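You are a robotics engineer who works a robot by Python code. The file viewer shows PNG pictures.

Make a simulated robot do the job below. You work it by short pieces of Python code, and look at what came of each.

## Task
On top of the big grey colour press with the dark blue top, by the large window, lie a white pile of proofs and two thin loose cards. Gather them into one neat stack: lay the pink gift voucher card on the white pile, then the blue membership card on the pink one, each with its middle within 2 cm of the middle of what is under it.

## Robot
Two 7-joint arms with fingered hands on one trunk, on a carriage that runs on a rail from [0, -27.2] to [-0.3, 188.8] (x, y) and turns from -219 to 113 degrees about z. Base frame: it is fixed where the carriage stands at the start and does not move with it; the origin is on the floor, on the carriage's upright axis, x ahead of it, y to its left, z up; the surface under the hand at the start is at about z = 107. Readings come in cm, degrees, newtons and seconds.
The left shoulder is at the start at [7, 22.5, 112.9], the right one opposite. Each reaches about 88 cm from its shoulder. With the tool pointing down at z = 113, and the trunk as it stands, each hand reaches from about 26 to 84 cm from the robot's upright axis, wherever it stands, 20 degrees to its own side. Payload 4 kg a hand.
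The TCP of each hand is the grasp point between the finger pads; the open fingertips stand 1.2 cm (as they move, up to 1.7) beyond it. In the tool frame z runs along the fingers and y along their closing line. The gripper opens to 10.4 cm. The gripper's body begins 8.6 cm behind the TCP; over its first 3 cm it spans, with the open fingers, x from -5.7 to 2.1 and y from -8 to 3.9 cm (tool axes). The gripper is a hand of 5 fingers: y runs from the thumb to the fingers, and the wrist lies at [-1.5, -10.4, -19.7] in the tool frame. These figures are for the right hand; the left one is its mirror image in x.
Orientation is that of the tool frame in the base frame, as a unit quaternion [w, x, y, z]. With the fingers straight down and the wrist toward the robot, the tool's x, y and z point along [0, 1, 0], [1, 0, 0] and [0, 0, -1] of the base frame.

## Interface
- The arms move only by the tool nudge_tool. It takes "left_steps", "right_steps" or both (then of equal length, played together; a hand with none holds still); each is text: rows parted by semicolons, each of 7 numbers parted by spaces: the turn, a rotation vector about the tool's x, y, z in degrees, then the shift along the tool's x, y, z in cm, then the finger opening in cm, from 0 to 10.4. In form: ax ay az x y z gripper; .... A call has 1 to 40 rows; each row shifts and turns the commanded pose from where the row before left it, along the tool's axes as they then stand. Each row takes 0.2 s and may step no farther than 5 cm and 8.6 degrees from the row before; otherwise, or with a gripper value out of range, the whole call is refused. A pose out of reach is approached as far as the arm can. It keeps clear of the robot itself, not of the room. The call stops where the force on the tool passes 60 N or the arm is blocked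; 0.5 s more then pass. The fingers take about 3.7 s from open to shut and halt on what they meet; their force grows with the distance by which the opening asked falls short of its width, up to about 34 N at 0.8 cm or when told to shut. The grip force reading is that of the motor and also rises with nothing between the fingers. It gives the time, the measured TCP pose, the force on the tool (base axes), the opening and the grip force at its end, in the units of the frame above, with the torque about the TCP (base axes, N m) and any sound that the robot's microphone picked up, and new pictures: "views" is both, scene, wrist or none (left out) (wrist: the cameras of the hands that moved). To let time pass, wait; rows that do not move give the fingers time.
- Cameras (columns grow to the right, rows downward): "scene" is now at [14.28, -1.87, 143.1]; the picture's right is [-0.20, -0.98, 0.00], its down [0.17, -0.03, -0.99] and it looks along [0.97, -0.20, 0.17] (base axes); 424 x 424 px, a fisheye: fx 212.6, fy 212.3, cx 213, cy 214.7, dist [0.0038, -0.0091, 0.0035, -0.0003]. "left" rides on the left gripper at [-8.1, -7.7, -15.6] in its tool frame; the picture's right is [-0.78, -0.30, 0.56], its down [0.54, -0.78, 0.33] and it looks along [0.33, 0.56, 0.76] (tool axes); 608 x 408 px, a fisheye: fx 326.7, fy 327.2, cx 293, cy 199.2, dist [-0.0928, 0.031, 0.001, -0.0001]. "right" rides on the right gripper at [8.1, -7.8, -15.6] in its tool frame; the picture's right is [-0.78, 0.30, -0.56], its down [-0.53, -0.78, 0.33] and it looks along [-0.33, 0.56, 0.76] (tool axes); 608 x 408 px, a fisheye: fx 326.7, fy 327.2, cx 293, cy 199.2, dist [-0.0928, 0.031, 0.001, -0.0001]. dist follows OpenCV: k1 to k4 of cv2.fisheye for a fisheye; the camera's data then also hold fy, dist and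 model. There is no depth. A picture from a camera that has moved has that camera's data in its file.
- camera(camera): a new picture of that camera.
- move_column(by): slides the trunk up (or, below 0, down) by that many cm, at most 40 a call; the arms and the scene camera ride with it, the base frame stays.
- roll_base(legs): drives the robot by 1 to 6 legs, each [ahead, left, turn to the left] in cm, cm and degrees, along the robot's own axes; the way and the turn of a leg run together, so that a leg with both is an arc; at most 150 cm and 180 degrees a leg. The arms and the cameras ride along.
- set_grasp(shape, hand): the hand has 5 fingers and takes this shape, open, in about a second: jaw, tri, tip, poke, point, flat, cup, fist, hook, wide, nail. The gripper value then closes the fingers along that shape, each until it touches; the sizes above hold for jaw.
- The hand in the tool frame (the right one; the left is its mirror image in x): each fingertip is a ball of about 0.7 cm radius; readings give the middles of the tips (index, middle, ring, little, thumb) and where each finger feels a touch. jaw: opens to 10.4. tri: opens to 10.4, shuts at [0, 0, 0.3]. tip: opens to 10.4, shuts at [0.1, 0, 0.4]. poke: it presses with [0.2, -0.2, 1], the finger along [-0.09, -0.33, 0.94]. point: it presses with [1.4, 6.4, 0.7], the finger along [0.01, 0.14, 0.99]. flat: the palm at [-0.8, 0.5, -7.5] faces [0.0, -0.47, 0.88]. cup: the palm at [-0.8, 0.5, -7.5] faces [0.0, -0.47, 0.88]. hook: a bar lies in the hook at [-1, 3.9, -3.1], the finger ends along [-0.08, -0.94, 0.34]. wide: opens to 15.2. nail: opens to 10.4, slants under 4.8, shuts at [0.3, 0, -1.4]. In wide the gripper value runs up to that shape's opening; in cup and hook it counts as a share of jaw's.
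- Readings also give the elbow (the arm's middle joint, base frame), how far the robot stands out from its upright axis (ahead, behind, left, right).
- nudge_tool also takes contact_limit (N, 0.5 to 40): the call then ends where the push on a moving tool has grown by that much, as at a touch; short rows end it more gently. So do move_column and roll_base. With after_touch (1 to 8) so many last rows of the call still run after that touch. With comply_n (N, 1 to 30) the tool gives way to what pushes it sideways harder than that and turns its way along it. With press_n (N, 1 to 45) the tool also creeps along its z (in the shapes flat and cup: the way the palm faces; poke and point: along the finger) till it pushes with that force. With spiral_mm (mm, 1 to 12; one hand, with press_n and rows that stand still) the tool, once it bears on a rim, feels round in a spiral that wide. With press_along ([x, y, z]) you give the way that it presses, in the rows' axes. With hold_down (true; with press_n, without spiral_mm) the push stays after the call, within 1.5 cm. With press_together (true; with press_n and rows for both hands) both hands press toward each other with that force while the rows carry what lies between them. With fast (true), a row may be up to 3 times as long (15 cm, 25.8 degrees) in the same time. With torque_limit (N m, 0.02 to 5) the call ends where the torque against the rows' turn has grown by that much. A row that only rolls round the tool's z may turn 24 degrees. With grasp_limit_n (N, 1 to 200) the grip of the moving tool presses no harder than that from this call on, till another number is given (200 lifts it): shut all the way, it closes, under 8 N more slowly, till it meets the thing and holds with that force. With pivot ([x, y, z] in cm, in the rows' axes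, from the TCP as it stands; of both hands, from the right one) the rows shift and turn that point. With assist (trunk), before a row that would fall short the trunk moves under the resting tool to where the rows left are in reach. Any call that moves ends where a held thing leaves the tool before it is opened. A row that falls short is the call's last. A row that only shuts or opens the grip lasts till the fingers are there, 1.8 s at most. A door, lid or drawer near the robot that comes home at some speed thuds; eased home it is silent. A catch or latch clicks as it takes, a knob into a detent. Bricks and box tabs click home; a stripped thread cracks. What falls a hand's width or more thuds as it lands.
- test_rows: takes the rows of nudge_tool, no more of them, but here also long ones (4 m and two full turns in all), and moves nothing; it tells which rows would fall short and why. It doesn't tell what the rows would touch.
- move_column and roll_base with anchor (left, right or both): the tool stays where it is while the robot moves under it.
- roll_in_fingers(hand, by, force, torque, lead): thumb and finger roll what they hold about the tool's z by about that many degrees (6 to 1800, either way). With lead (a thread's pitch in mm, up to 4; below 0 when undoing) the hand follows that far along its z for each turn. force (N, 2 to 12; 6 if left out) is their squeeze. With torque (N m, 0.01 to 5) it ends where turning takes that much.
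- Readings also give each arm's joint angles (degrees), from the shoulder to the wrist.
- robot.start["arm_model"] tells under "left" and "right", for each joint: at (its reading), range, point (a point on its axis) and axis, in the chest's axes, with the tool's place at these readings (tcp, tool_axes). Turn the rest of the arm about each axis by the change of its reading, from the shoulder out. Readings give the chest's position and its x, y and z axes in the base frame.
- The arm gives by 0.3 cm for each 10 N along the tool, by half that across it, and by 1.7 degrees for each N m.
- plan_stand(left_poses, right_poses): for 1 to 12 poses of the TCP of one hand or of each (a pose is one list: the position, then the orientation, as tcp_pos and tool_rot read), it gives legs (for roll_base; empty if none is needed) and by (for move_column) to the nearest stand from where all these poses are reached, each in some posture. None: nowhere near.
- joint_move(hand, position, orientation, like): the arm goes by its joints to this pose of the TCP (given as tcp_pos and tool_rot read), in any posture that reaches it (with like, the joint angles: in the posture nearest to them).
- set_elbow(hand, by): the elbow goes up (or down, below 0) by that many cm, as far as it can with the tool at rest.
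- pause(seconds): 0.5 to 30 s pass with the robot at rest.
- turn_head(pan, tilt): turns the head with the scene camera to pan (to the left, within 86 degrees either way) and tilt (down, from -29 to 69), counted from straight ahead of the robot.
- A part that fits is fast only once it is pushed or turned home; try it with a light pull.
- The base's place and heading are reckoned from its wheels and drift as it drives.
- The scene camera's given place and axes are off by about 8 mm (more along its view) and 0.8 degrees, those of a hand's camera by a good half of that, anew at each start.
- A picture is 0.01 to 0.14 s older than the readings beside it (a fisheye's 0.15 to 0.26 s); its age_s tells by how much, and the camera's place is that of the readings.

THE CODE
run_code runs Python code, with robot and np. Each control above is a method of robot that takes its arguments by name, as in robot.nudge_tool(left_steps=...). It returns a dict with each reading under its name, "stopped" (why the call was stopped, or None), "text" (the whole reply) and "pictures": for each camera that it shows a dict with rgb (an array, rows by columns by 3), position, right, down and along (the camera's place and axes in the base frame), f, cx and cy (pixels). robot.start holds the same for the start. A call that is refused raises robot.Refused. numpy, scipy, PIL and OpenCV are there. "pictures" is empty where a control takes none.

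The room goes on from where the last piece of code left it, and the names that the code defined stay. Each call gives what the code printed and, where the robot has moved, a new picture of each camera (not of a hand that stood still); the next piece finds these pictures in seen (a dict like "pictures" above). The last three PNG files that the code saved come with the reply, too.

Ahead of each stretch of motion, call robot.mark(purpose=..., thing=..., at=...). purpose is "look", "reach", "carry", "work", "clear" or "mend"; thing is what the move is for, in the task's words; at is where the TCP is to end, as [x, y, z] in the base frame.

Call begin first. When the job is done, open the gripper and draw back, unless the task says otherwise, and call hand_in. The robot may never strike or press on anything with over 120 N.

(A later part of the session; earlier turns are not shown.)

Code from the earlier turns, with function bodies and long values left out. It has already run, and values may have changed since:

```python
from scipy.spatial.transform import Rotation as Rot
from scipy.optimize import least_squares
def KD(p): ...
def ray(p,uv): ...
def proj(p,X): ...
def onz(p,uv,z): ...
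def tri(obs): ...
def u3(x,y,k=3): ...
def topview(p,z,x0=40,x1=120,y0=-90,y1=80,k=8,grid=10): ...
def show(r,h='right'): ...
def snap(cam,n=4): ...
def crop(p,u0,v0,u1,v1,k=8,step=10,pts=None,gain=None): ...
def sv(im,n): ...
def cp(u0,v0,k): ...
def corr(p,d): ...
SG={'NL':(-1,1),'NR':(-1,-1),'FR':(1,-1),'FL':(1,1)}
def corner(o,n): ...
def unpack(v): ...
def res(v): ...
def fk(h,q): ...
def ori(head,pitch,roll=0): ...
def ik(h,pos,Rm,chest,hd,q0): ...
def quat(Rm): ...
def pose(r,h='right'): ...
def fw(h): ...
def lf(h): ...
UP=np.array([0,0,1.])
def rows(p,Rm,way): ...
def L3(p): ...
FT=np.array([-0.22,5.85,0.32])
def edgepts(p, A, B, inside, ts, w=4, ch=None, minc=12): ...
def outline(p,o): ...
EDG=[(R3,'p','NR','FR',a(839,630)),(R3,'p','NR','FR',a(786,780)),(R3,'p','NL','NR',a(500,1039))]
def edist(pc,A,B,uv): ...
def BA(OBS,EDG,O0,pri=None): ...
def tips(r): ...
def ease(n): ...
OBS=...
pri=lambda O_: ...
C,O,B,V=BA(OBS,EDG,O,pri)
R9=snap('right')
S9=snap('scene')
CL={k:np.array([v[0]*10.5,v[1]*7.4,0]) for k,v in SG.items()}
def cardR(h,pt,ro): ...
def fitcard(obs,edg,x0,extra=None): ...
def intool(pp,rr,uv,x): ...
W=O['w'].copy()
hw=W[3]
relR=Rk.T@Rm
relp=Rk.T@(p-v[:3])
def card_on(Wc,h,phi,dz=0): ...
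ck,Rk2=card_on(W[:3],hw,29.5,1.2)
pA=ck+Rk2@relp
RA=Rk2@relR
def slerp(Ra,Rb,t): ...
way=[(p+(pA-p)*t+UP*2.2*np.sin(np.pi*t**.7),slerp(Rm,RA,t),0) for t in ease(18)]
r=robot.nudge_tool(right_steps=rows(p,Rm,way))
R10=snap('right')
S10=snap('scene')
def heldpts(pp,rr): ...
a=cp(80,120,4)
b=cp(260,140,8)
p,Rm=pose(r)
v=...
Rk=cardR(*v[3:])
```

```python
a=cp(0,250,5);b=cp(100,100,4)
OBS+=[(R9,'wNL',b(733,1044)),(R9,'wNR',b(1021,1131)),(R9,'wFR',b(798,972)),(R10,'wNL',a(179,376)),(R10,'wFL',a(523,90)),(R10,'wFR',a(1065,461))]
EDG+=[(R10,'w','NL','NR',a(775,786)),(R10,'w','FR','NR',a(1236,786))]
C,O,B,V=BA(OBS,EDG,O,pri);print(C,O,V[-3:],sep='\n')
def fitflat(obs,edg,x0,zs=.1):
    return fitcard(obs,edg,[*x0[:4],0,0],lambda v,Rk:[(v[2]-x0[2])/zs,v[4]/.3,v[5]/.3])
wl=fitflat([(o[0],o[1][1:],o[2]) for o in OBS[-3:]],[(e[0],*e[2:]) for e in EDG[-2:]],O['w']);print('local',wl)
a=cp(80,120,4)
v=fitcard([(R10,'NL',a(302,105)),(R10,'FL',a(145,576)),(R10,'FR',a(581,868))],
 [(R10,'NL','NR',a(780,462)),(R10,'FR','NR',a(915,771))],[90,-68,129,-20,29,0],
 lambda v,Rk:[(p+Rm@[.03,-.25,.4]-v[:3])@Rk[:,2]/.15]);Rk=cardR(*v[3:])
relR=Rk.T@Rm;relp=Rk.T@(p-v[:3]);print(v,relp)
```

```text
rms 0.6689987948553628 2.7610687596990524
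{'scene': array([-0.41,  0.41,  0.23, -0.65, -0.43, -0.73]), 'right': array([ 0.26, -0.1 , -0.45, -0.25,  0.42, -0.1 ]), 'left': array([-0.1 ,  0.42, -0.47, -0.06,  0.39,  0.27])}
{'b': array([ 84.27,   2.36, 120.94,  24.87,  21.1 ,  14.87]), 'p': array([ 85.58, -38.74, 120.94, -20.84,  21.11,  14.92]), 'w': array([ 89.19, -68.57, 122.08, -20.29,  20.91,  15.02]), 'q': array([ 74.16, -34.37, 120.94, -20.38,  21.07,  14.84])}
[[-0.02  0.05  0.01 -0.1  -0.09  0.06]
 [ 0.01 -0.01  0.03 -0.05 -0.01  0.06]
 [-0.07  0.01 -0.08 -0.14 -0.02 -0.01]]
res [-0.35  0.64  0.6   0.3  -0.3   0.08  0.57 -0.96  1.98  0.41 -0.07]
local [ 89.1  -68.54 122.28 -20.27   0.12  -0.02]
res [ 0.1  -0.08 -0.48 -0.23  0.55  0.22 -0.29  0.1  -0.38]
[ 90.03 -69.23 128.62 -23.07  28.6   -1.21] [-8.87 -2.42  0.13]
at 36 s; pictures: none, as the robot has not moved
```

```python
W=np.array([89.12,-68.55,122.15,-20.28,21,14.9]);hw=W[3]
yawrel=np.degrees(np.arctan2(relR[1,2],relR[0,2]));print(yawrel)
relR2=ori(yawrel,20,-2)
def laydown(p,Rm,Wc,phi0,phi1=7.2,n=18,back=0.0):
    way=[]
    ck,Rk2=card_on(Wc-fw(hw)*back,hw,phi0,0.1);p1=ck+Rk2@relp;R1_=Rk2@relR
    for t in(.15,.5,.85,1): way.append((p+(p1-p)*t,slerp(Rm,R1_,t),0))
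    for t in ease(n):
        ck,Rk2=card_on(Wc-fw(hw)*back,hw,phi0+(phi1-phi0)*t)
        way.append((ck+Rk2@(relp+np.array([0,0,.1*t])),Rk2@slerp(relR,relR2,t),0))
    return way
way=laydown(p,Rm,W[:3],28.6)
print(way[-1][0],robot.test_rows(right_steps=rows(p,Rm,way))['text'])
robot.mark(purpose='carry',thing='pink gift voucher card',at=L3(way[-1][0]))
r=robot.nudge_tool(right_steps=rows(p,Rm,way),grasp_limit_n=6,contact_limit=5);show(r)
print(tips(r))
R11=snap('right');S11=snap('scene')
sv(crop(R11,60,120,400,408,4,20,pts=outline(R11,W)),'a.png');sv(crop(S11,260,150,380,270,8,20,pts=outline(S11,W)),'b.png')
```

```text
3.4050243974132193
[ 80.13 -67.81 124.86] every row is in reach
right fingertips at the last pose, as now bent (base frame): [[80.9, -67.3, 125.0], [80.3, -69.0, 125.2], [79.4, -70.4, 125.2], [78.0, -71.6, 125.7], [80.0, -67.7, 124.0]]
stopped None clock 41.4
  right_tcp_pos [80.17, -67.77, 124.97]
  right_tool_rot [0.422, 0.676, 0.521, 0.305]
  right_force [-0.6, -0.1, -0.5]
  right_moment [0.01, -0.07, -0.03]
  right_finger_gap 0.1
  right_finger_force 5.8
  right_shape jaw
  right_fingertips [[0.63, 0.36, 0.54], [-1.13, 0.63, 0.38], [-2.77, 0.44, 0.03], [-4.17, 0.53, -1.18], [0.08, -0.96, 0.12]]
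  right_touch [[0.61, 0.0, 0.57], None, None, None, [0.08, -0.49, -0.24]]
  right_joint angles [61.8, 82.8, -84.9, 75.0, -48.2, -40.7, 142.4]
  right_elbow [28.7, -65.86, 137.21]
  right joints allow a turn about the tool's z of [270.0, -40.0]
  robot x, y, heading [0.2, -16.37, 17.4]
  chest position [-0.04, -16.24, 140.04]
[[ 80.96 -67.34 125.03]
 [ 80.47 -69.02 125.39]
 [ 79.64 -70.49 125.42]
 [ 78.27 -71.54 126.1 ]
 [ 79.86 -67.63 124.06]]
at 41 s; pictures: scene, right, a.png, b.png
```

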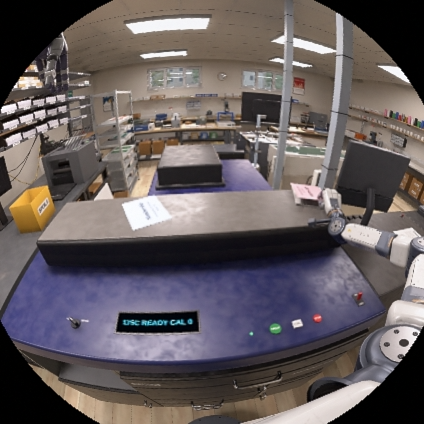

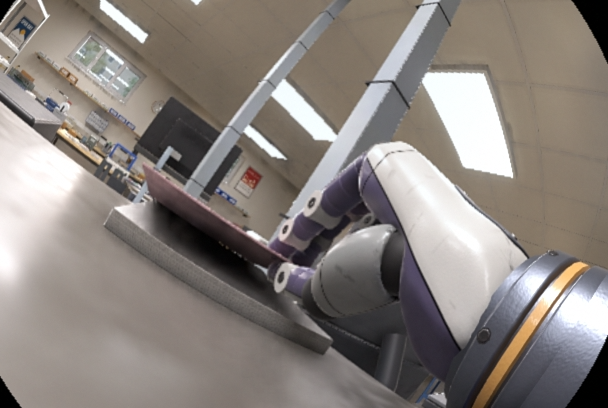

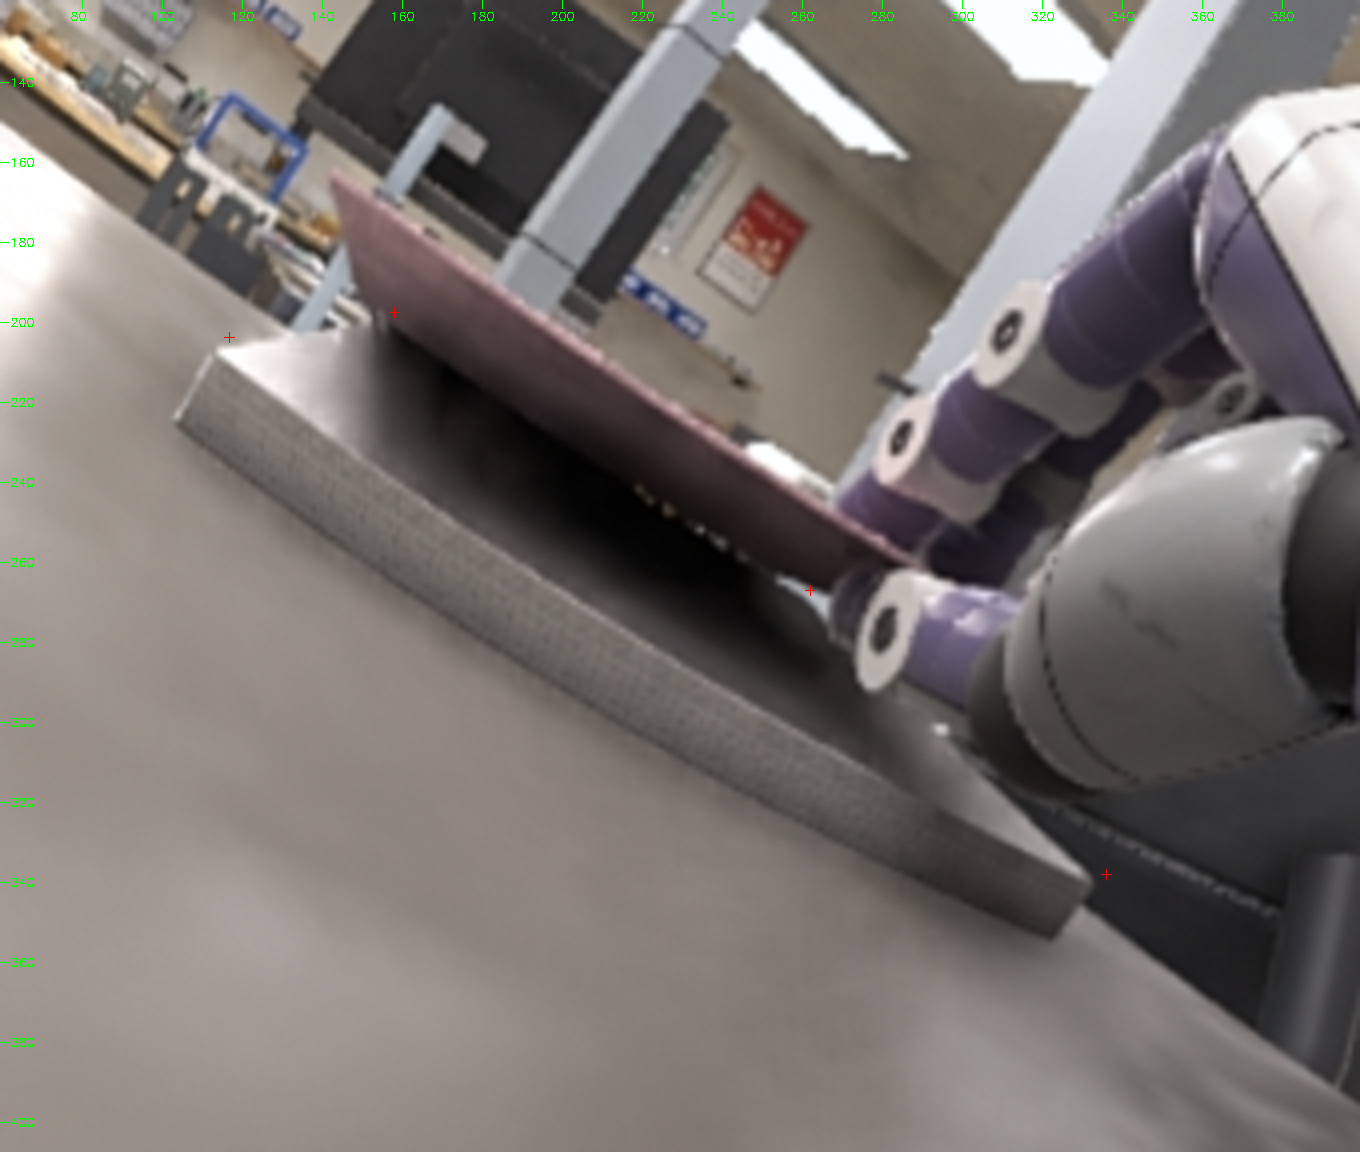

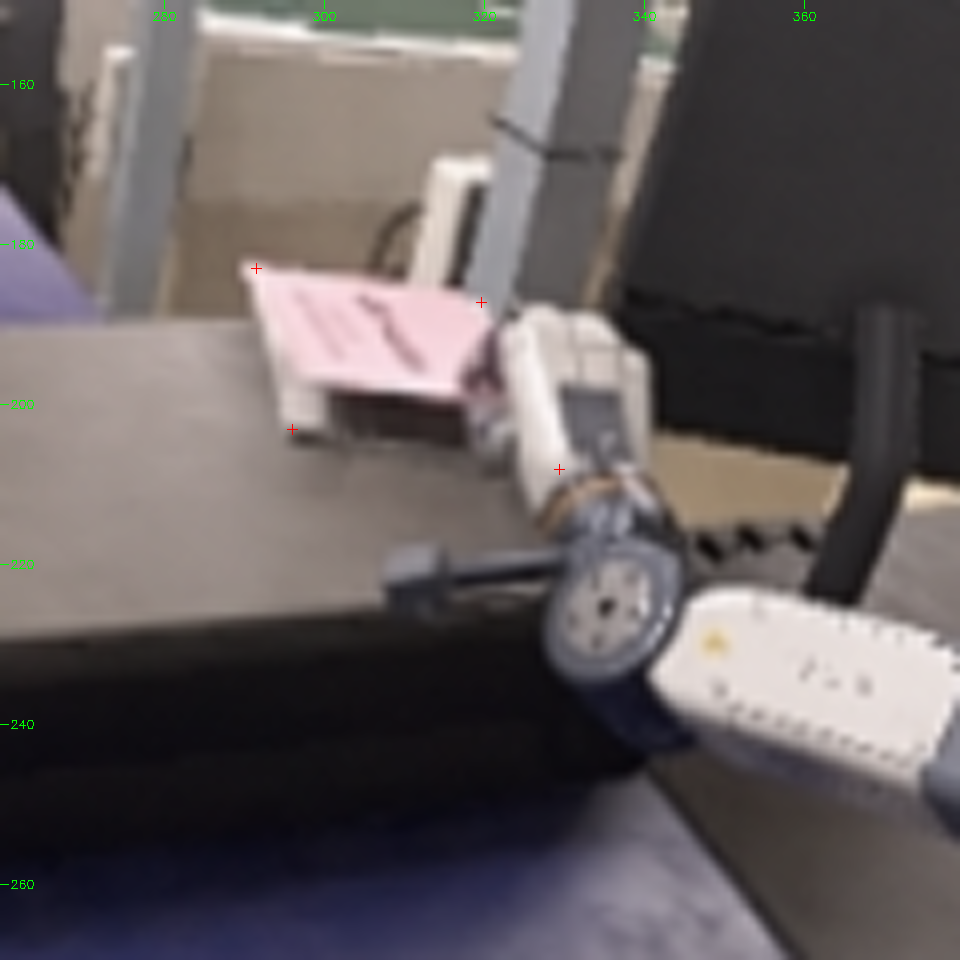

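```python
a=cp(60,120,4);p,Rm=pose(r)
wl=fitflat([(R11,'NL',a(214,352)),(R11,'NR',a(1094,884))],[(R11,'NL','FL',a(370,324)),(R11,'NR','FR',a(985,775)),(R11,'NR','FR',a(812,603)),(R11,'NL','NR',a(600,612))],W,.3);print('pile',wl)
v=fitcard([(R11,'NL',a(330,176)),(R11,'FL',a(367,309))],[(R11,'NL','NR',a(880,540)),(R11,'FL','FR',a(820,593))],[89,-68.5,123.5,-20,7,0],
 lambda v,Rk:[(p+Rm@[.08,-.44,-.24]-v[:3])@Rk[:,2]/.15,((p-v[:3])@Rk[:,1]+2.42)/.15,((p-v[:3])@Rk[:,0]+8.9)/.4]);Rk=cardR(*v[3:]);print(v,Rk.T@(p-v[:3]))
for n in CL: print(n,v[:3]+Rk@CL[n],wl[:3]+cardR(*wl[3:])@CL[n])
```

```text
res [ 0.58 -0.67  0.32 -0.37  0.19  0.62 -0.33 -0.97 -0.73  0.13 -0.67]
pile [ 89.06 -68.47 121.93 -20.57   0.04  -0.2 ]
res [-0.19  0.37  0.27 -0.44  0.48 -0.54  0.14 -0.18  0.04]
[ 89.24 -68.19 123.38 -18.23   7.66  -1.23] [-8.88 -2.45  0.36]
NL [ 81.66 -57.9  124.62] [ 81.83 -57.85 121.91]
NR [ 77.07 -71.97 124.94] [ 76.63 -71.71 121.97]
FR [ 96.83 -78.48 122.14] [ 96.29 -79.09 121.95]
FL [101.42 -64.41 121.83] [101.49 -65.23 121.9 ]
at 41 s; pictures: none, as the robot has not moved
```

```python
def thumb_tool(g): return np.array([0.07,-max(0.96,0.35+0.527*g),0.2])
def release(p,Rm,rr,dyaw,zpile,along=1.35):
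    h0=np.degrees(np.arctan2(Rm[1,2],Rm[0,2]));pt0=np.degrees(np.arcsin(-Rm[2,2]))
    way=[]
    th0=p+Rm@np.array(rr['right_fingertips'][4])
    for t in(.5,1): way.append((p,Rot.from_euler('z',dyaw*t,degrees=True).as_matrix()@Rm,0))
    Ra=way[-1][1];Rb=ori(h0+dyaw,68)
    def off(al):
        al=np.radians(al);return fw(hw)*(along*np.cos(al)-.7*np.sin(al))-UP*(along*np.sin(al)+.7*np.cos(al))
    E=th0-off(pt0-23)
    way.append((p,Ra,1.3))
    n=12
    for i,t in enumerate(ease(n)):
        g=min(5.3,1.3+.45*(i+1));RR=slerp(Ra,Rb,t)
        th=E+off(pt0-23+(50-pt0+23)*t)-fw(hw)*max(0,i-n+4)*.08
        th[2]=max(th[2],zpile+1.2)
        way.append((th-RR@thumb_tool(g),RR,g))
    th1=th.copy();dn=th1[2]-(zpile+.55)
    for bk,dz in((.25,0),(.5,0),(.75,-.15),(1.0,-.4),(1.3,-.75),(1.7,-1),(2.3,-1),(3.0,-.5),(3.5,0.5)):
        way.append((th1-fw(hw)*bk+UP*dz*dn-Rb@thumb_tool(5.3),Rb,5.3))
    print('E',E,'th1',th1)
    return way
way=release(p,Rm,r,-2,122.0)
print(len(way),robot.test_rows(right_steps=rows(p,Rm,way))['text'])
robot.mark(purpose='clear',thing='pink gift voucher card',at=L3(way[-1][0]))
r=robot.nudge_tool(right_steps=rows(p,Rm,way));show(r)
print(tips(r))
R12=snap('right');S12=snap('scene')
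sv(crop(R12,80,60,440,360,4,20,pts=outline(R12,W)),'a.png');sv(crop(S12,260,150,380,270,8,20,pts=outline(S12,W)),'b.png')
sv(topview(corr(R12,C['right']),122.1,x0=70,x1=108,y0=-86,y1=-50,k=22,grid=5),'c.png')
```

```text
E [ 78.65 -67.18 124.86] th1 [ 78.74 -67.21 123.37]
24 every row is in reach
right fingertips at the last pose, as now bent (base frame): [[78.8, -66.6, 124.7], [78.3, -68.3, 125.0], [77.5, -69.8, 125.2], [76.7, -71.0, 126.3], [77.4, -66.7, 124.5]]
stopped None clock 47.2
  right_tcp_pos [78.0, -66.84, 124.93]
  right_tool_rot [0.151, 0.798, 0.573, 0.111]
  right_force [-0.7, 0.3, -0.5]
  right_moment [0.0, 0.01, 0.0]
  right_finger_gap 5.34
  right_finger_force 0.1
  right_shape jaw
  right_fingertips [[0.62, 3.26, 0.4], [-1.05, 3.3, 0.39], [-2.78, 3.41, 0.01], [-4.27, 3.59, -1.22], [-0.01, -3.47, 0.28]]
  right_joint angles [85.2, 83.0, -85.4, 74.1, 52.5, -40.2, 45.1]
  right_elbow [29.38, -65.71, 139.73]
  right joints allow a turn about the tool's z of [110.0, -20.0]
  robot x, y, heading [0.2, -16.37, 17.4]
  chest position [-0.06, -16.24, 140.04]
[[ 81.21 -67.27 125.76]
 [ 80.71 -68.86 125.78]
 [ 80.12 -70.49 126.16]
 [ 79.37 -71.82 127.37]
 [ 75.04 -65.85 123.39]]
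at 47 s; pictures: scene, right, a.png, b.png, c.png
```

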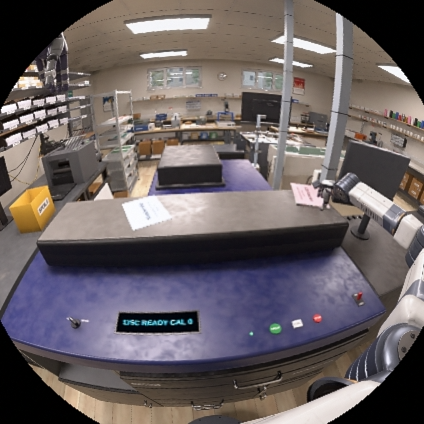

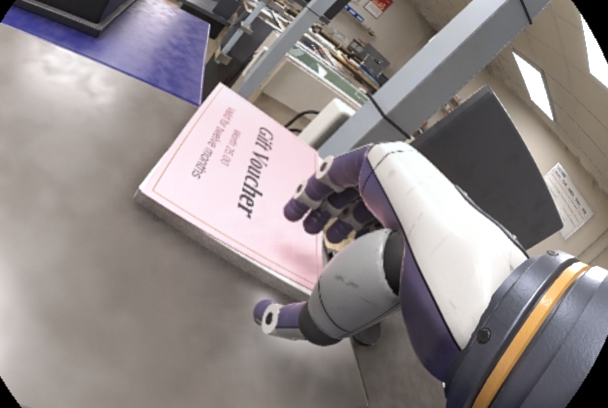

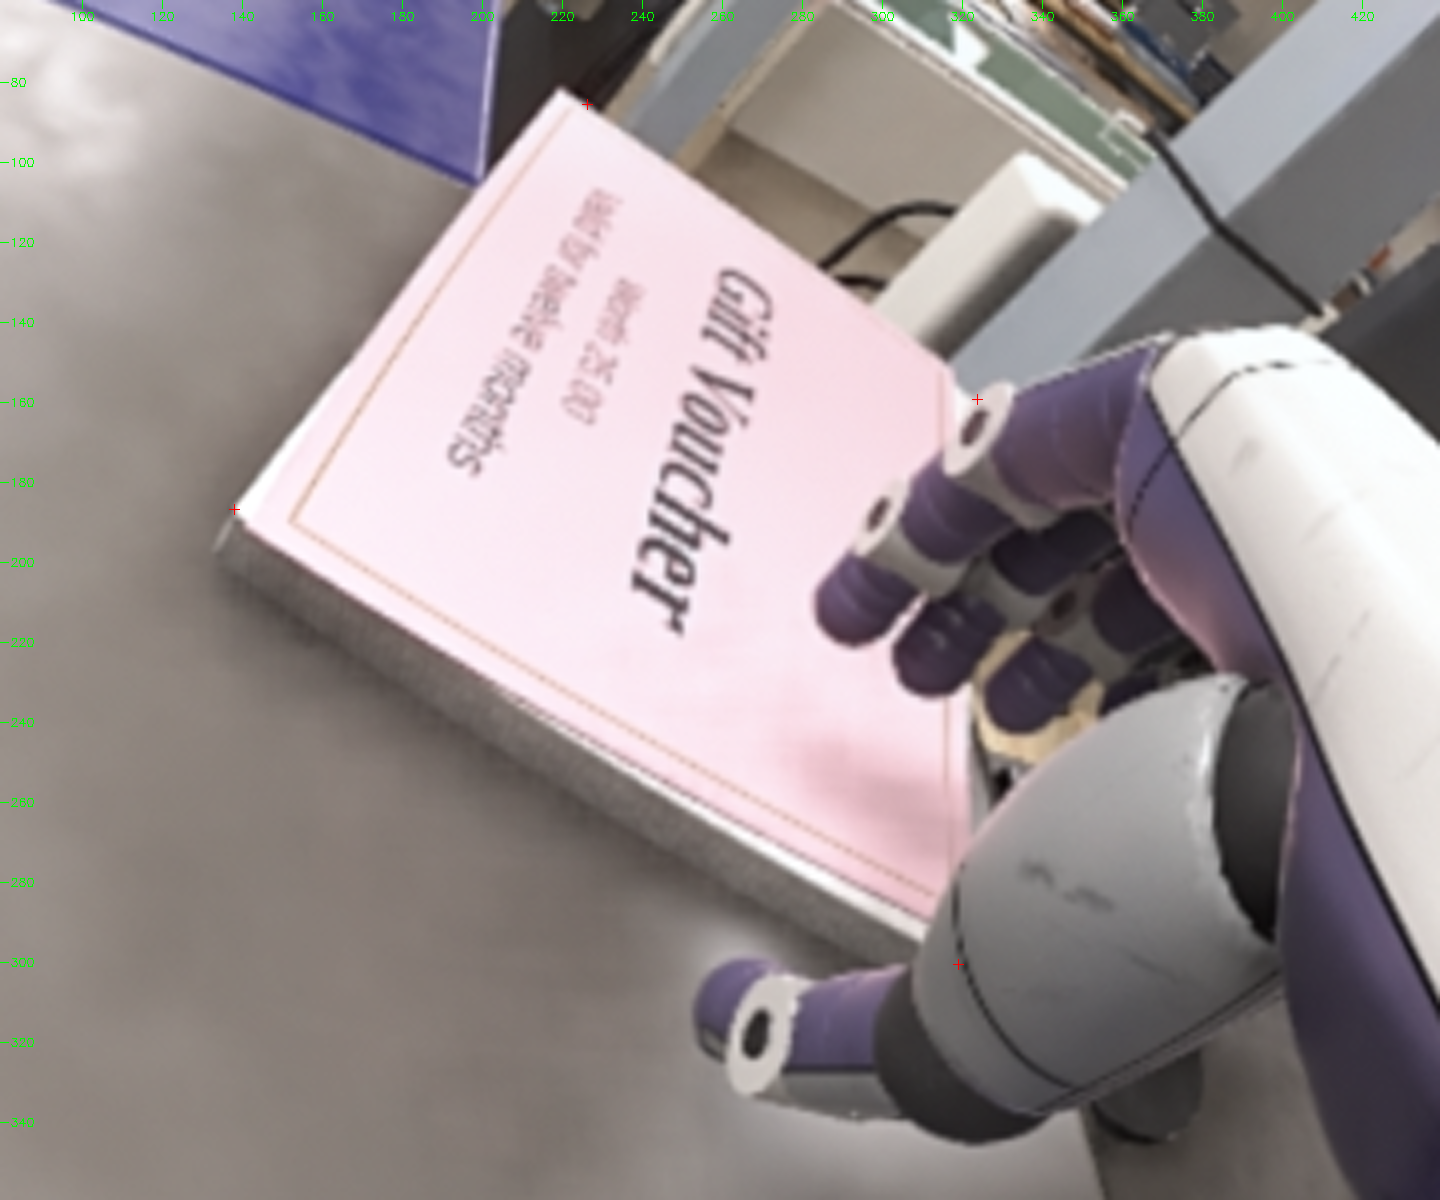

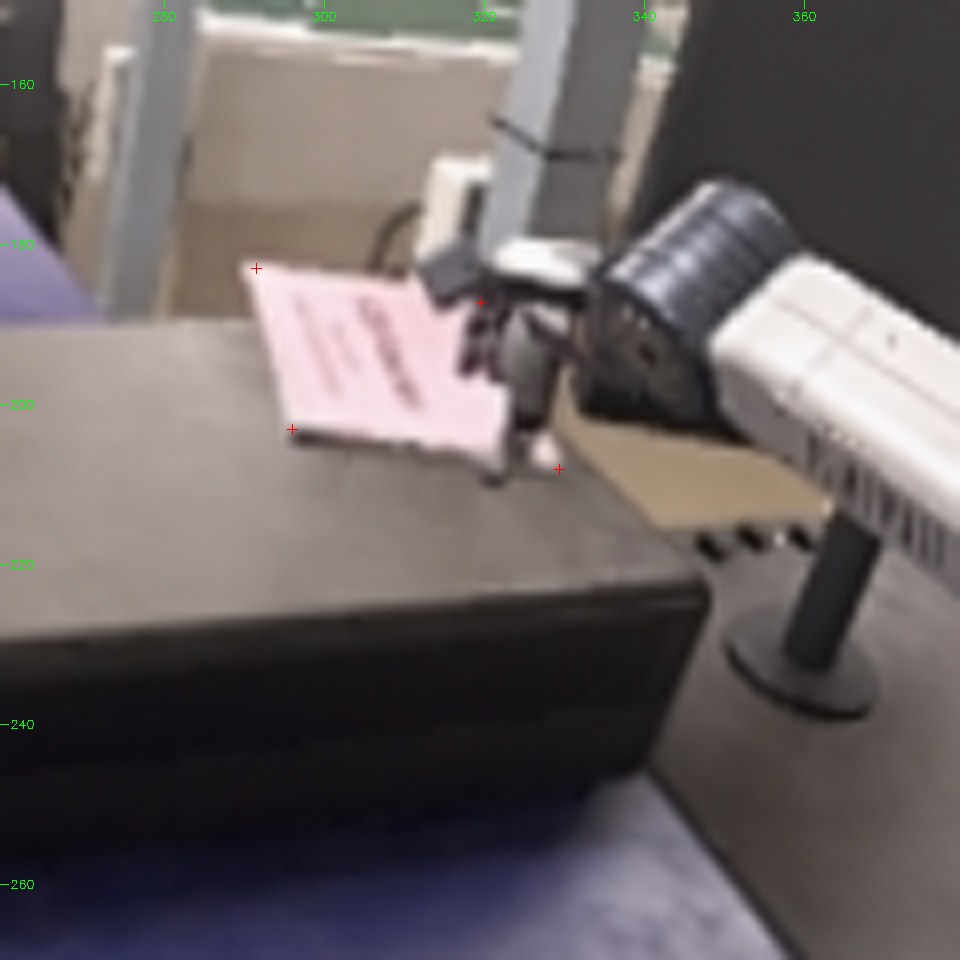

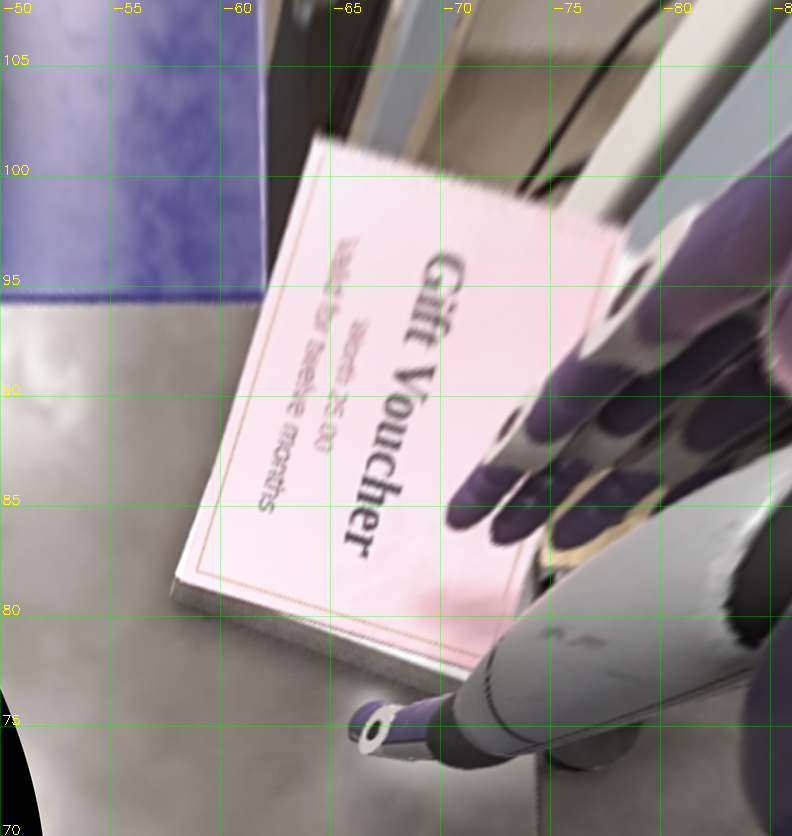

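```python
a=cp(80,60,4)
pk=fitflat([(R12,'NL',a(247,523)),(R12,'FL',a(560,87)),(R12,'FR',a(951,364))],[(R12,'NL','NR',a(920,915)),(R12,'NR','FR',a(968,800))],[89,-68.3,122.15,-18],.2);print('pink',pk)
hb=O['b'][3];cb=O['b'][:3].copy()
Rdb=Rot.from_rotvec(fw(hb)*np.radians(-2.3)).as_matrix()@ori(hb,97)
print([ (Rdb@np.array(t))[2] for t in ([0.59,5.73,0.3],[-1.02,5.98,0.34],[0.02,-5.82,0.17])])
tipb=cb-2.5*fw(hb);tipb[2]=121.82+0.4
pB=tipb-Rdb@FT
p,Rm=pose(r)
def bez(P,t):
    P=[np.array(x,float) for x in P]
    while len(P)>1:P=[P[i]*(1-t)+P[i+1]*t for i in range(len(P)-1)]
    return P[0]
n=26
way=[(bez([p,p+[-3,10,8],pB+[-4,-10,9],pB],t),slerp(Rm,Rdb,t),min(10.4,5.3+.4*i)) for i,t in enumerate(ease(n))]
print(max(np.linalg.norm(way[i+1][0]-way[i][0]) for i in range(n-1)),pB,robot.test_rows(right_steps=rows(p,Rm,way))['text'])
```

```text
res [-0.31  0.47 -0.01 -0.42  0.35  0.87  0.92  0.46  0.42  0.01  0.24]
pink [ 89.46 -68.26 122.23 -16.76   0.     0.07]
[np.float64(-1.018950497764133), np.float64(-1.0244509650678841), np.float64(0.5393086298994364)]
5.049150099108307 [ 76.66  -0.88 123.24] every row is in reach
right fingertips at the last pose, as now bent (base frame): [[79.4, 0.9, 122.5], [80.1, -0.7, 122.6], [81.0, -2.2, 123.1], [81.9, -3.3, 124.3], [73.5, -2.5, 123.5]]
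at 47 s; pictures: scene
```

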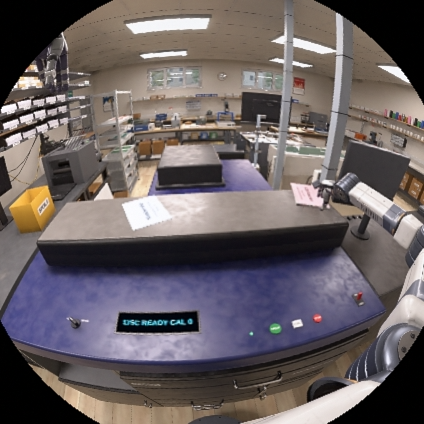

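```python
n=31;pB=pB+UP*.3
way=[(bez([p,p+[-3,10,8],pB+[-3,-6,9],pB],t),slerp(Rm,Rdb,t),min(10.4,5.3+.4*i)) for i,t in enumerate(ease(n))]
robot.mark(purpose='reach',thing='blue membership card',at=L3(pB))
r=robot.nudge_tool(right_steps=rows(p,Rm,way));show(r)
print(tips(r))
R13=snap('right')
sv(crop(R13,130,10,440,330,4,20,pts=outline(R13,O['b'])),'a.png')
sv(topview(corr(R13,C['right']),120.92,x0=55,x1=102,y0=-25,y1=25,k=16,grid=5),'c.png')
```

```text
stopped None clock 53.9
  right_tcp_pos [76.77, -0.97, 123.76]
  right_tool_rot [-0.016, 0.537, 0.841, -0.059]
  right_force [-0.1, -0.3, -0.6]
  right_moment [0.01, 0.0, -0.01]
  right_finger_gap 9.84
  right_finger_force 0.1
  right_shape jaw
  right_fingertips [[0.59, 5.81, 0.32], [-1.18, 5.97, 0.35], [-2.74, 5.91, -0.03], [-4.27, 5.74, -1.92], [0.03, -5.88, 0.23]]
  right_joint angles [92.2, 5.8, -83.1, 34.7, 72.1, -68.5, 22.7]
  right_elbow [46.46, -26.69, 141.24]
  right joints allow a turn about the tool's z of [30.0, -30.0]
  robot x, y, heading [0.2, -16.37, 17.4]
  chest position [-0.04, -16.27, 140.01]
[[ 81.73   1.95 122.74]
 [ 82.62   0.42 122.76]
 [ 83.26  -0.99 123.2 ]
 [ 83.92  -2.29 125.15]
 [ 71.43  -3.41 124.22]]
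at 54 s; pictures: scene, right, a.png, c.png
```

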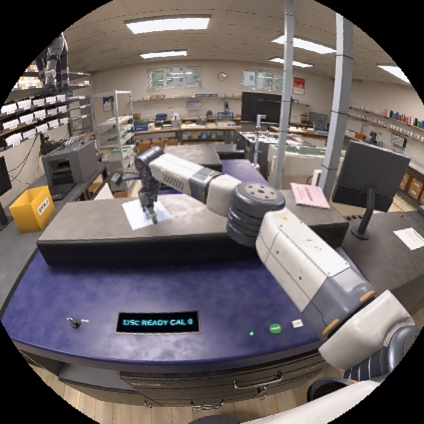

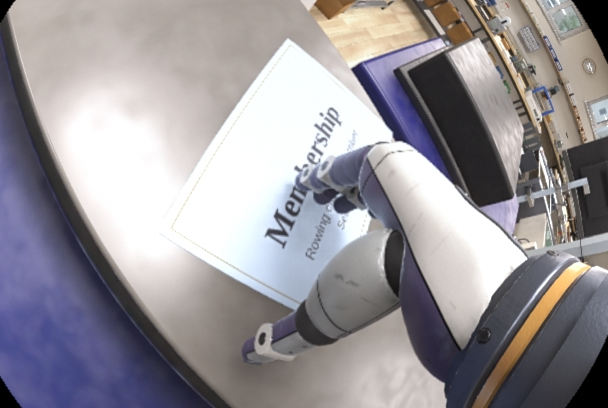

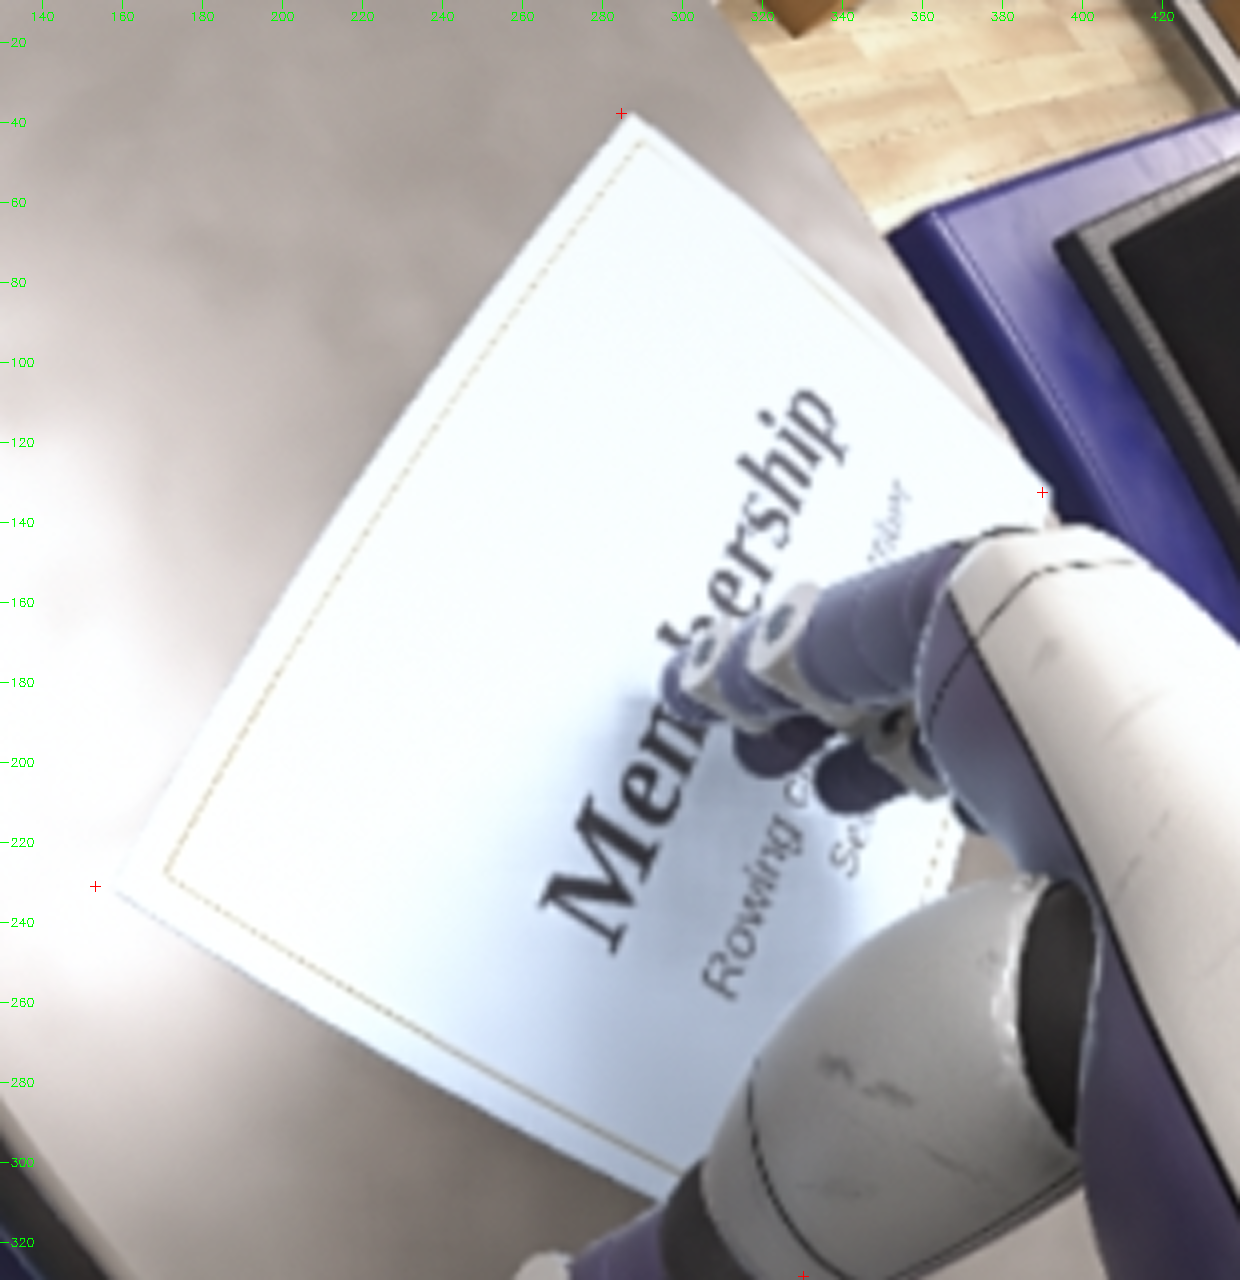

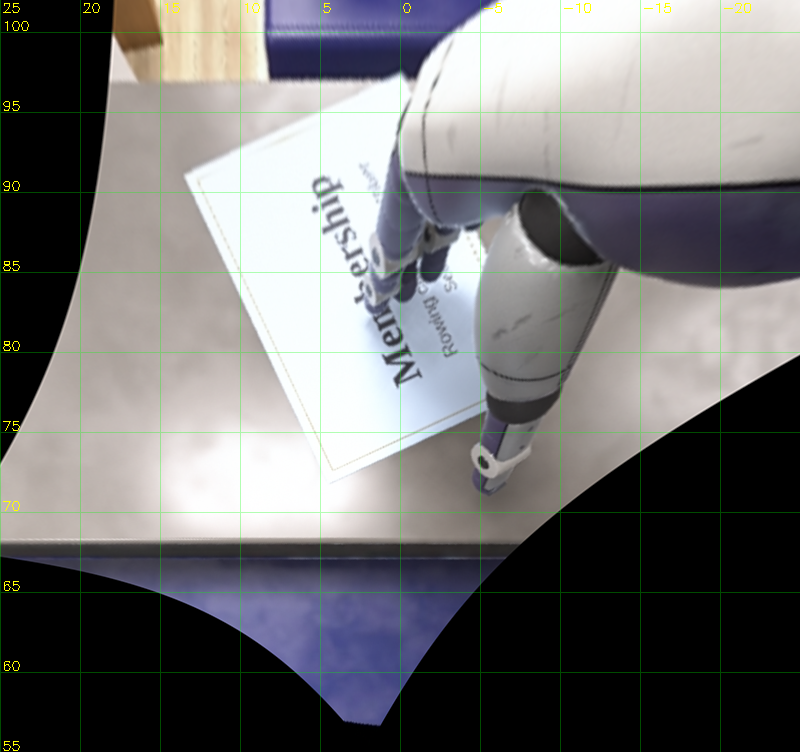

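```python
p,Rm=pose(r)
way=[(p-UP*d,Rm,10.4) for d in [.2,.4,.55]+list(np.arange(.67,1.5,.1))]
robot.mark(purpose='reach',thing='blue membership card',at=L3(p-UP*.95))
r=robot.nudge_tool(right_steps=rows(p,Rm,way),contact_limit=1.8);show(r);print(tips(r))
if r['stopped'] and tips(r)[0,2]<122.1:
    p,Rm=pose(r)
    way=[(p-fw(hb)*13.2*t,Rm,10.4) for t in [0,0,0]+list(ease(22))]
    robot.mark(purpose='work',thing='blue membership card',at=L3(way[-1][0]))
    r=robot.nudge_tool(right_steps=rows(p,Rm,way),press_n=2.8,press_along=[float(v) for v in Rm.T@-UP]);show(r)
    print(tips(r))
R14=snap('right')
sv(crop(R14,130,10,440,330,4,20),'a.png')
sv(topview(corr(R14,C['right']),120.92,x0=55,x1=102,y0=-25,y1=25,k=16,grid=5),'c.png')
```

```text
stopped stopped in row 9 (right hand): the force on the tool changed by as much as was asked; the commanded pose now lies on the row's line, as far along as the tool got clock 56.2
  right_tcp_pos [76.66, -1.13, 122.87]
  right_tool_rot [-0.016, 0.538, 0.841, -0.059]
  right_force [-0.8, 0.6, 0.6]
  right_moment [0.02, -0.04, 0.01]
  right_finger_gap 9.84
  right_finger_force 0.0
  right_shape jaw
  right_fingertips [[0.59, 5.81, 0.32], [-1.18, 5.97, 0.35], [-2.74, 5.91, -0.03], [-4.27, 5.74, -1.92], [0.03, -5.88, 0.23]]
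  right_touch [None, [-0.7, 6.27, 1.21], None, None, None]
  right_joint angles [91.4, 6.5, -83.1, 36.1, 71.5, -67.9, 23.5]
  right_elbow [46.44, -27.58, 141.21]
  right joints allow a turn about the tool's z of [30.0, -30.0]
  robot x, y, heading [0.2, -16.37, 17.4]
  chest position [-0.05, -16.24, 140.01]
[[ 81.63   1.79 121.85]
 [ 82.51   0.25 121.87]
 [ 83.15  -1.16 122.31]
 [ 83.81  -2.46 124.26]
 [ 71.32  -3.56 123.33]]
stopped None clock 61.5
  right_tcp_pos [64.74, -6.61, 122.72]
  right_tool_rot [-0.014, 0.537, 0.841, -0.06]
  right_force [-0.3, 0.1, 3.5]
  right_moment [0.07, -0.21, 0.01]
  right_finger_gap 9.82
  right_finger_force 0.1
  right_shape jaw
  right_fingertips [[0.59, 5.81, 0.32], [-1.15, 5.91, 0.29], [-2.74, 5.91, -0.03], [-4.27, 5.74, -1.92], [0.03, -5.88, 0.23]]
  right_touch [None, [-0.72, 6.18, 1.13], None, None, None]
  right_joint angles [89.5, 29.5, -83.2, 86.3, 64.6, -78.3, 49.8]
  right_elbow [47.07, -40.92, 139.91]
  right joints allow a turn about the tool's z of [110.0, -110.0]
  robot x, y, heading [0.2, -16.37, 17.4]
  chest position [-0.07, -16.23, 140.01]
[[ 69.7   -3.69 121.7 ]
 [ 70.53  -5.22 121.79]
 [ 71.23  -6.63 122.18]
 [ 71.89  -7.92 124.13]
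 [ 59.4   -9.05 123.17]]
at 61 s; pictures: scene, right, a.png, c.png
```

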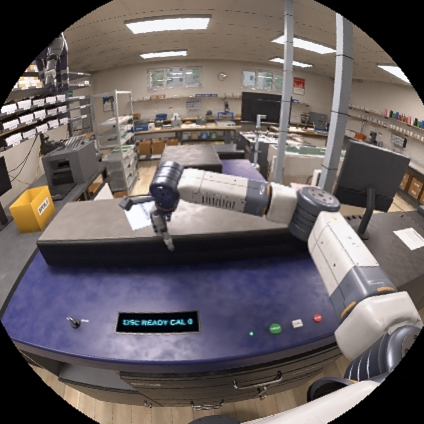

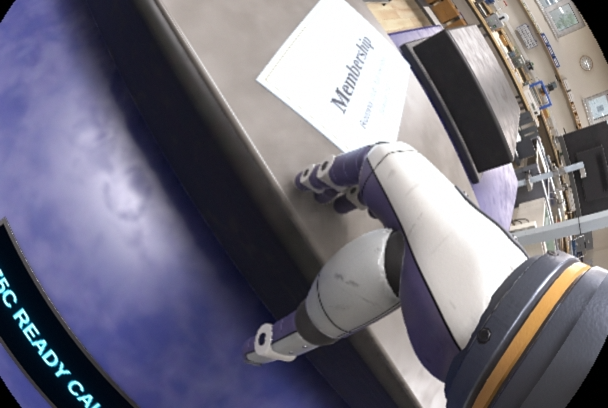

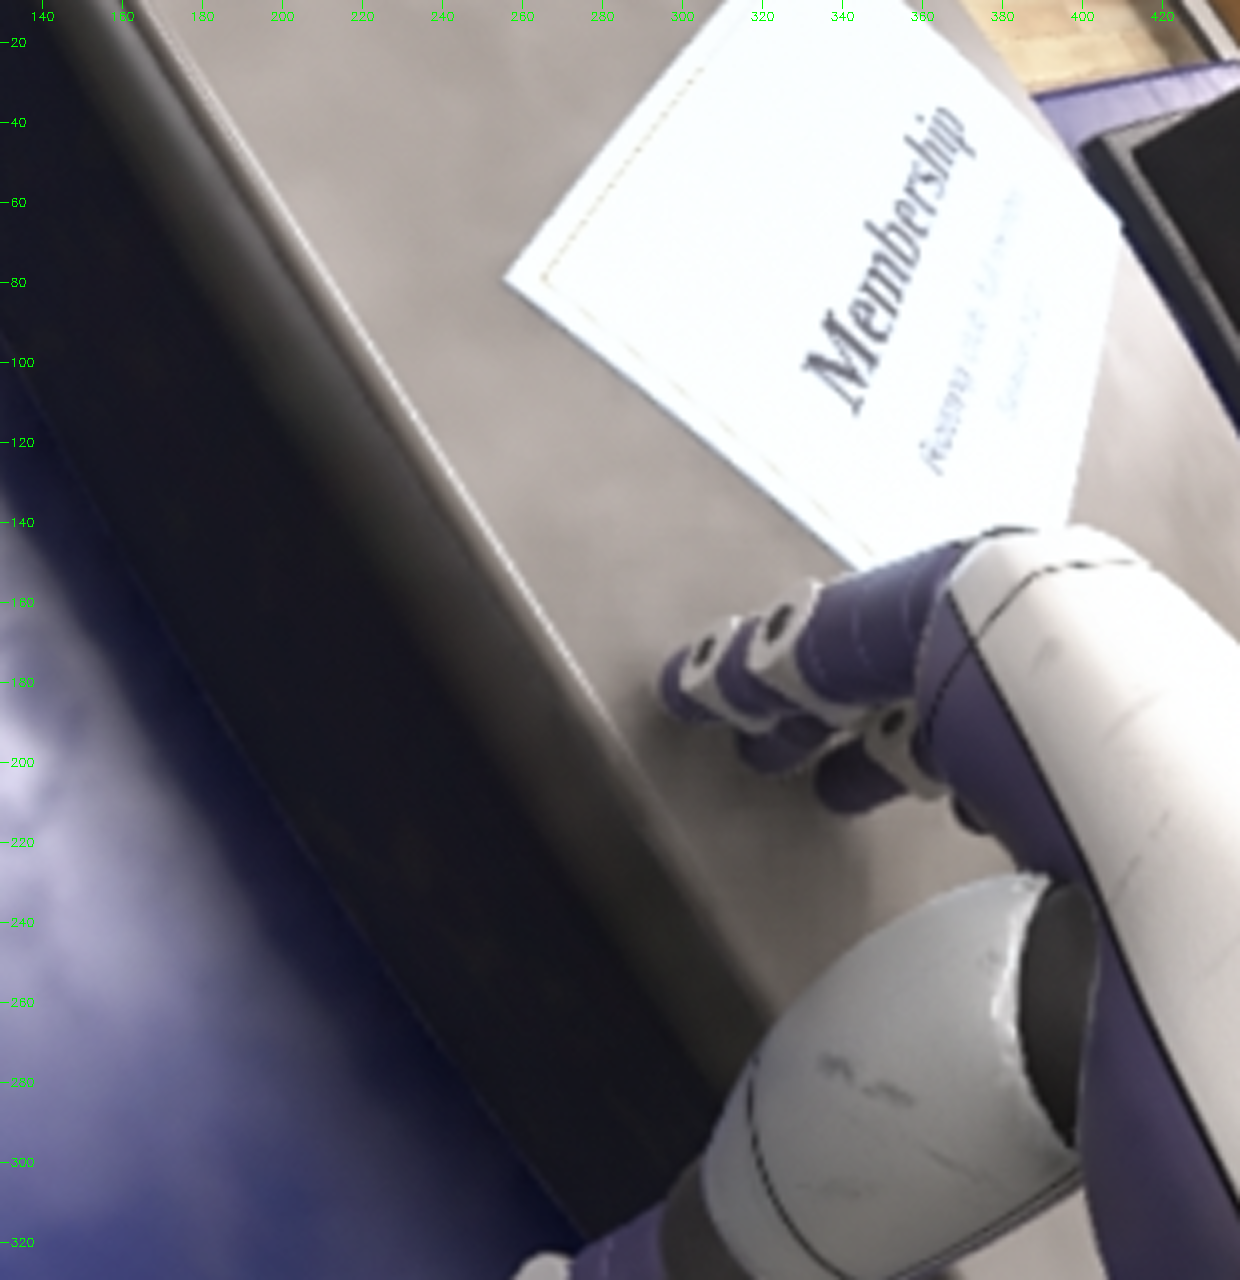

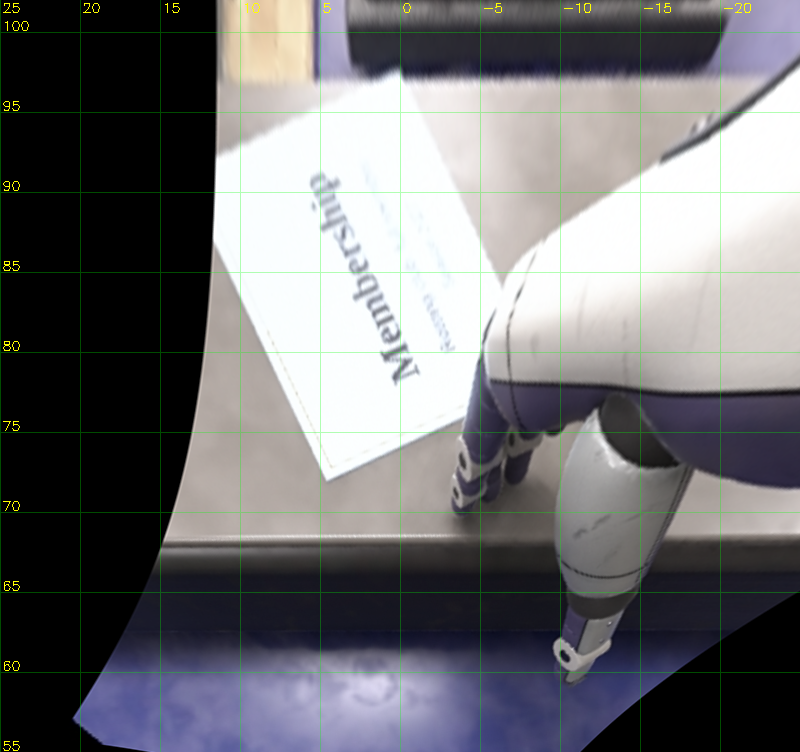

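```python
p,Rm=pose(r)
Rf=ori(hb,95)
way=[(p+UP*2.4*np.sin(t*np.pi/2)+fw(hb)*8*t*t,slerp(Rm,Rf,t),10.4) for t in ease(8)]
robot.mark(purpose='mend',thing='blue membership card',at=L3(way[-1][0]))
r=robot.nudge_tool(right_steps=rows(p,Rm,way))
r=robot.set_grasp(shape='flat',hand='right');show(r);print(tips(r))
```

```text
stopped None clock 64.3
  right_tcp_pos [71.97, -3.32, 124.78]
  right_tool_rot [-0.027, 0.539, 0.841, -0.038]
  right_force [-0.3, -0.7, -0.2]
  right_moment [0.01, 0.0, 0.01]
  right_finger_gap 0.0
  right_finger_force 0.0
  right_shape flat
  right_fingertips [[1.1, 9.29, -1.98], [-1.1, 10.13, -1.39], [-3.2, 9.15, -1.64], [-5.3, 7.2, -3.18], [4.79, 5.09, -4.41]]
  right_joint angles [90.4, 19.5, -79.8, 62.7, 67.1, -73.5, 36.9]
  right_elbow [47.44, -34.42, 140.59]
  robot x, y, heading [0.2, -16.37, 17.4]
  chest position [-0.04, -16.24, 140.01]
[[ 80.09   1.61 125.89]
 [ 81.71  -0.06 125.22]
 [ 81.72  -2.36 125.55]
 [ 80.97  -5.03 127.25]
 [ 74.96   3.3  128.72]]
at 64 s; pictures: scene, right
```

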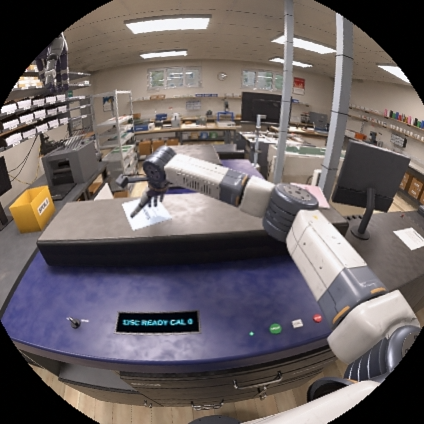

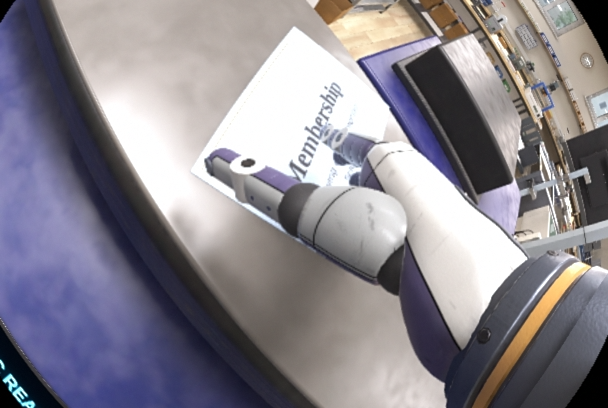

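```python
p,Rm=pose(r)
cb=np.array([84.4,2.2,120.92]);MT=np.array([-1.1,10.13,-1.39]);Rf=ori(hb,86)
tp=cb-fw(hb)*.6+lf(hb)*.15+UP*.7
t0=p+Rm@MT
way=[]
for t in ease(9):
    RR=slerp(Rm,Rf,t);way.append((t0+(tp+UP*.6-t0)*t-RR@MT,RR,10.4))
way+=[(tp+UP*h-Rf@MT,Rf,10.4) for h in np.arange(.48,-.6,-.11)]
robot.mark(purpose='reach',thing='blue membership card',at=L3(tp-Rf@MT))
r=robot.nudge_tool(right_steps=rows(p,Rm,way),contact_limit=2);show(r);print(tips(r))
```

```text
stopped None clock 69.3
  right_tcp_pos [74.23, -1.18, 119.14]
  right_tool_rot [0.021, 0.539, 0.842, 0.029]
  right_force [0.0, 0.2, 0.2]
  right_moment [0.06, 0.01, -0.01]
  right_finger_gap 0.0
  right_finger_force 0.0
  right_shape flat
  right_fingertips [[1.1, 9.29, -1.98], [-1.03, 10.63, -2.05], [-3.37, 9.83, -2.38], [-5.55, 7.47, -3.59], [4.11, 5.69, -4.7]]
  right_joint angles [84.7, 19.4, -83.4, 64.5, 55.9, -60.7, 44.2]
  right_elbow [47.43, -34.96, 137.03]
  right joints allow a turn about the tool's z of [70.0, -60.0]
  robot x, y, heading [0.2, -16.37, 17.4]
  chest position [-0.04, -16.23, 140.01]
[[ 82.05   3.65 121.77]
 [ 84.15   2.27 121.95]
 [ 84.39  -0.2  122.23]
 [ 83.08  -3.19 123.28]
 [ 77.35   4.81 124.22]]
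at 69 s; pictures: scene, right
```

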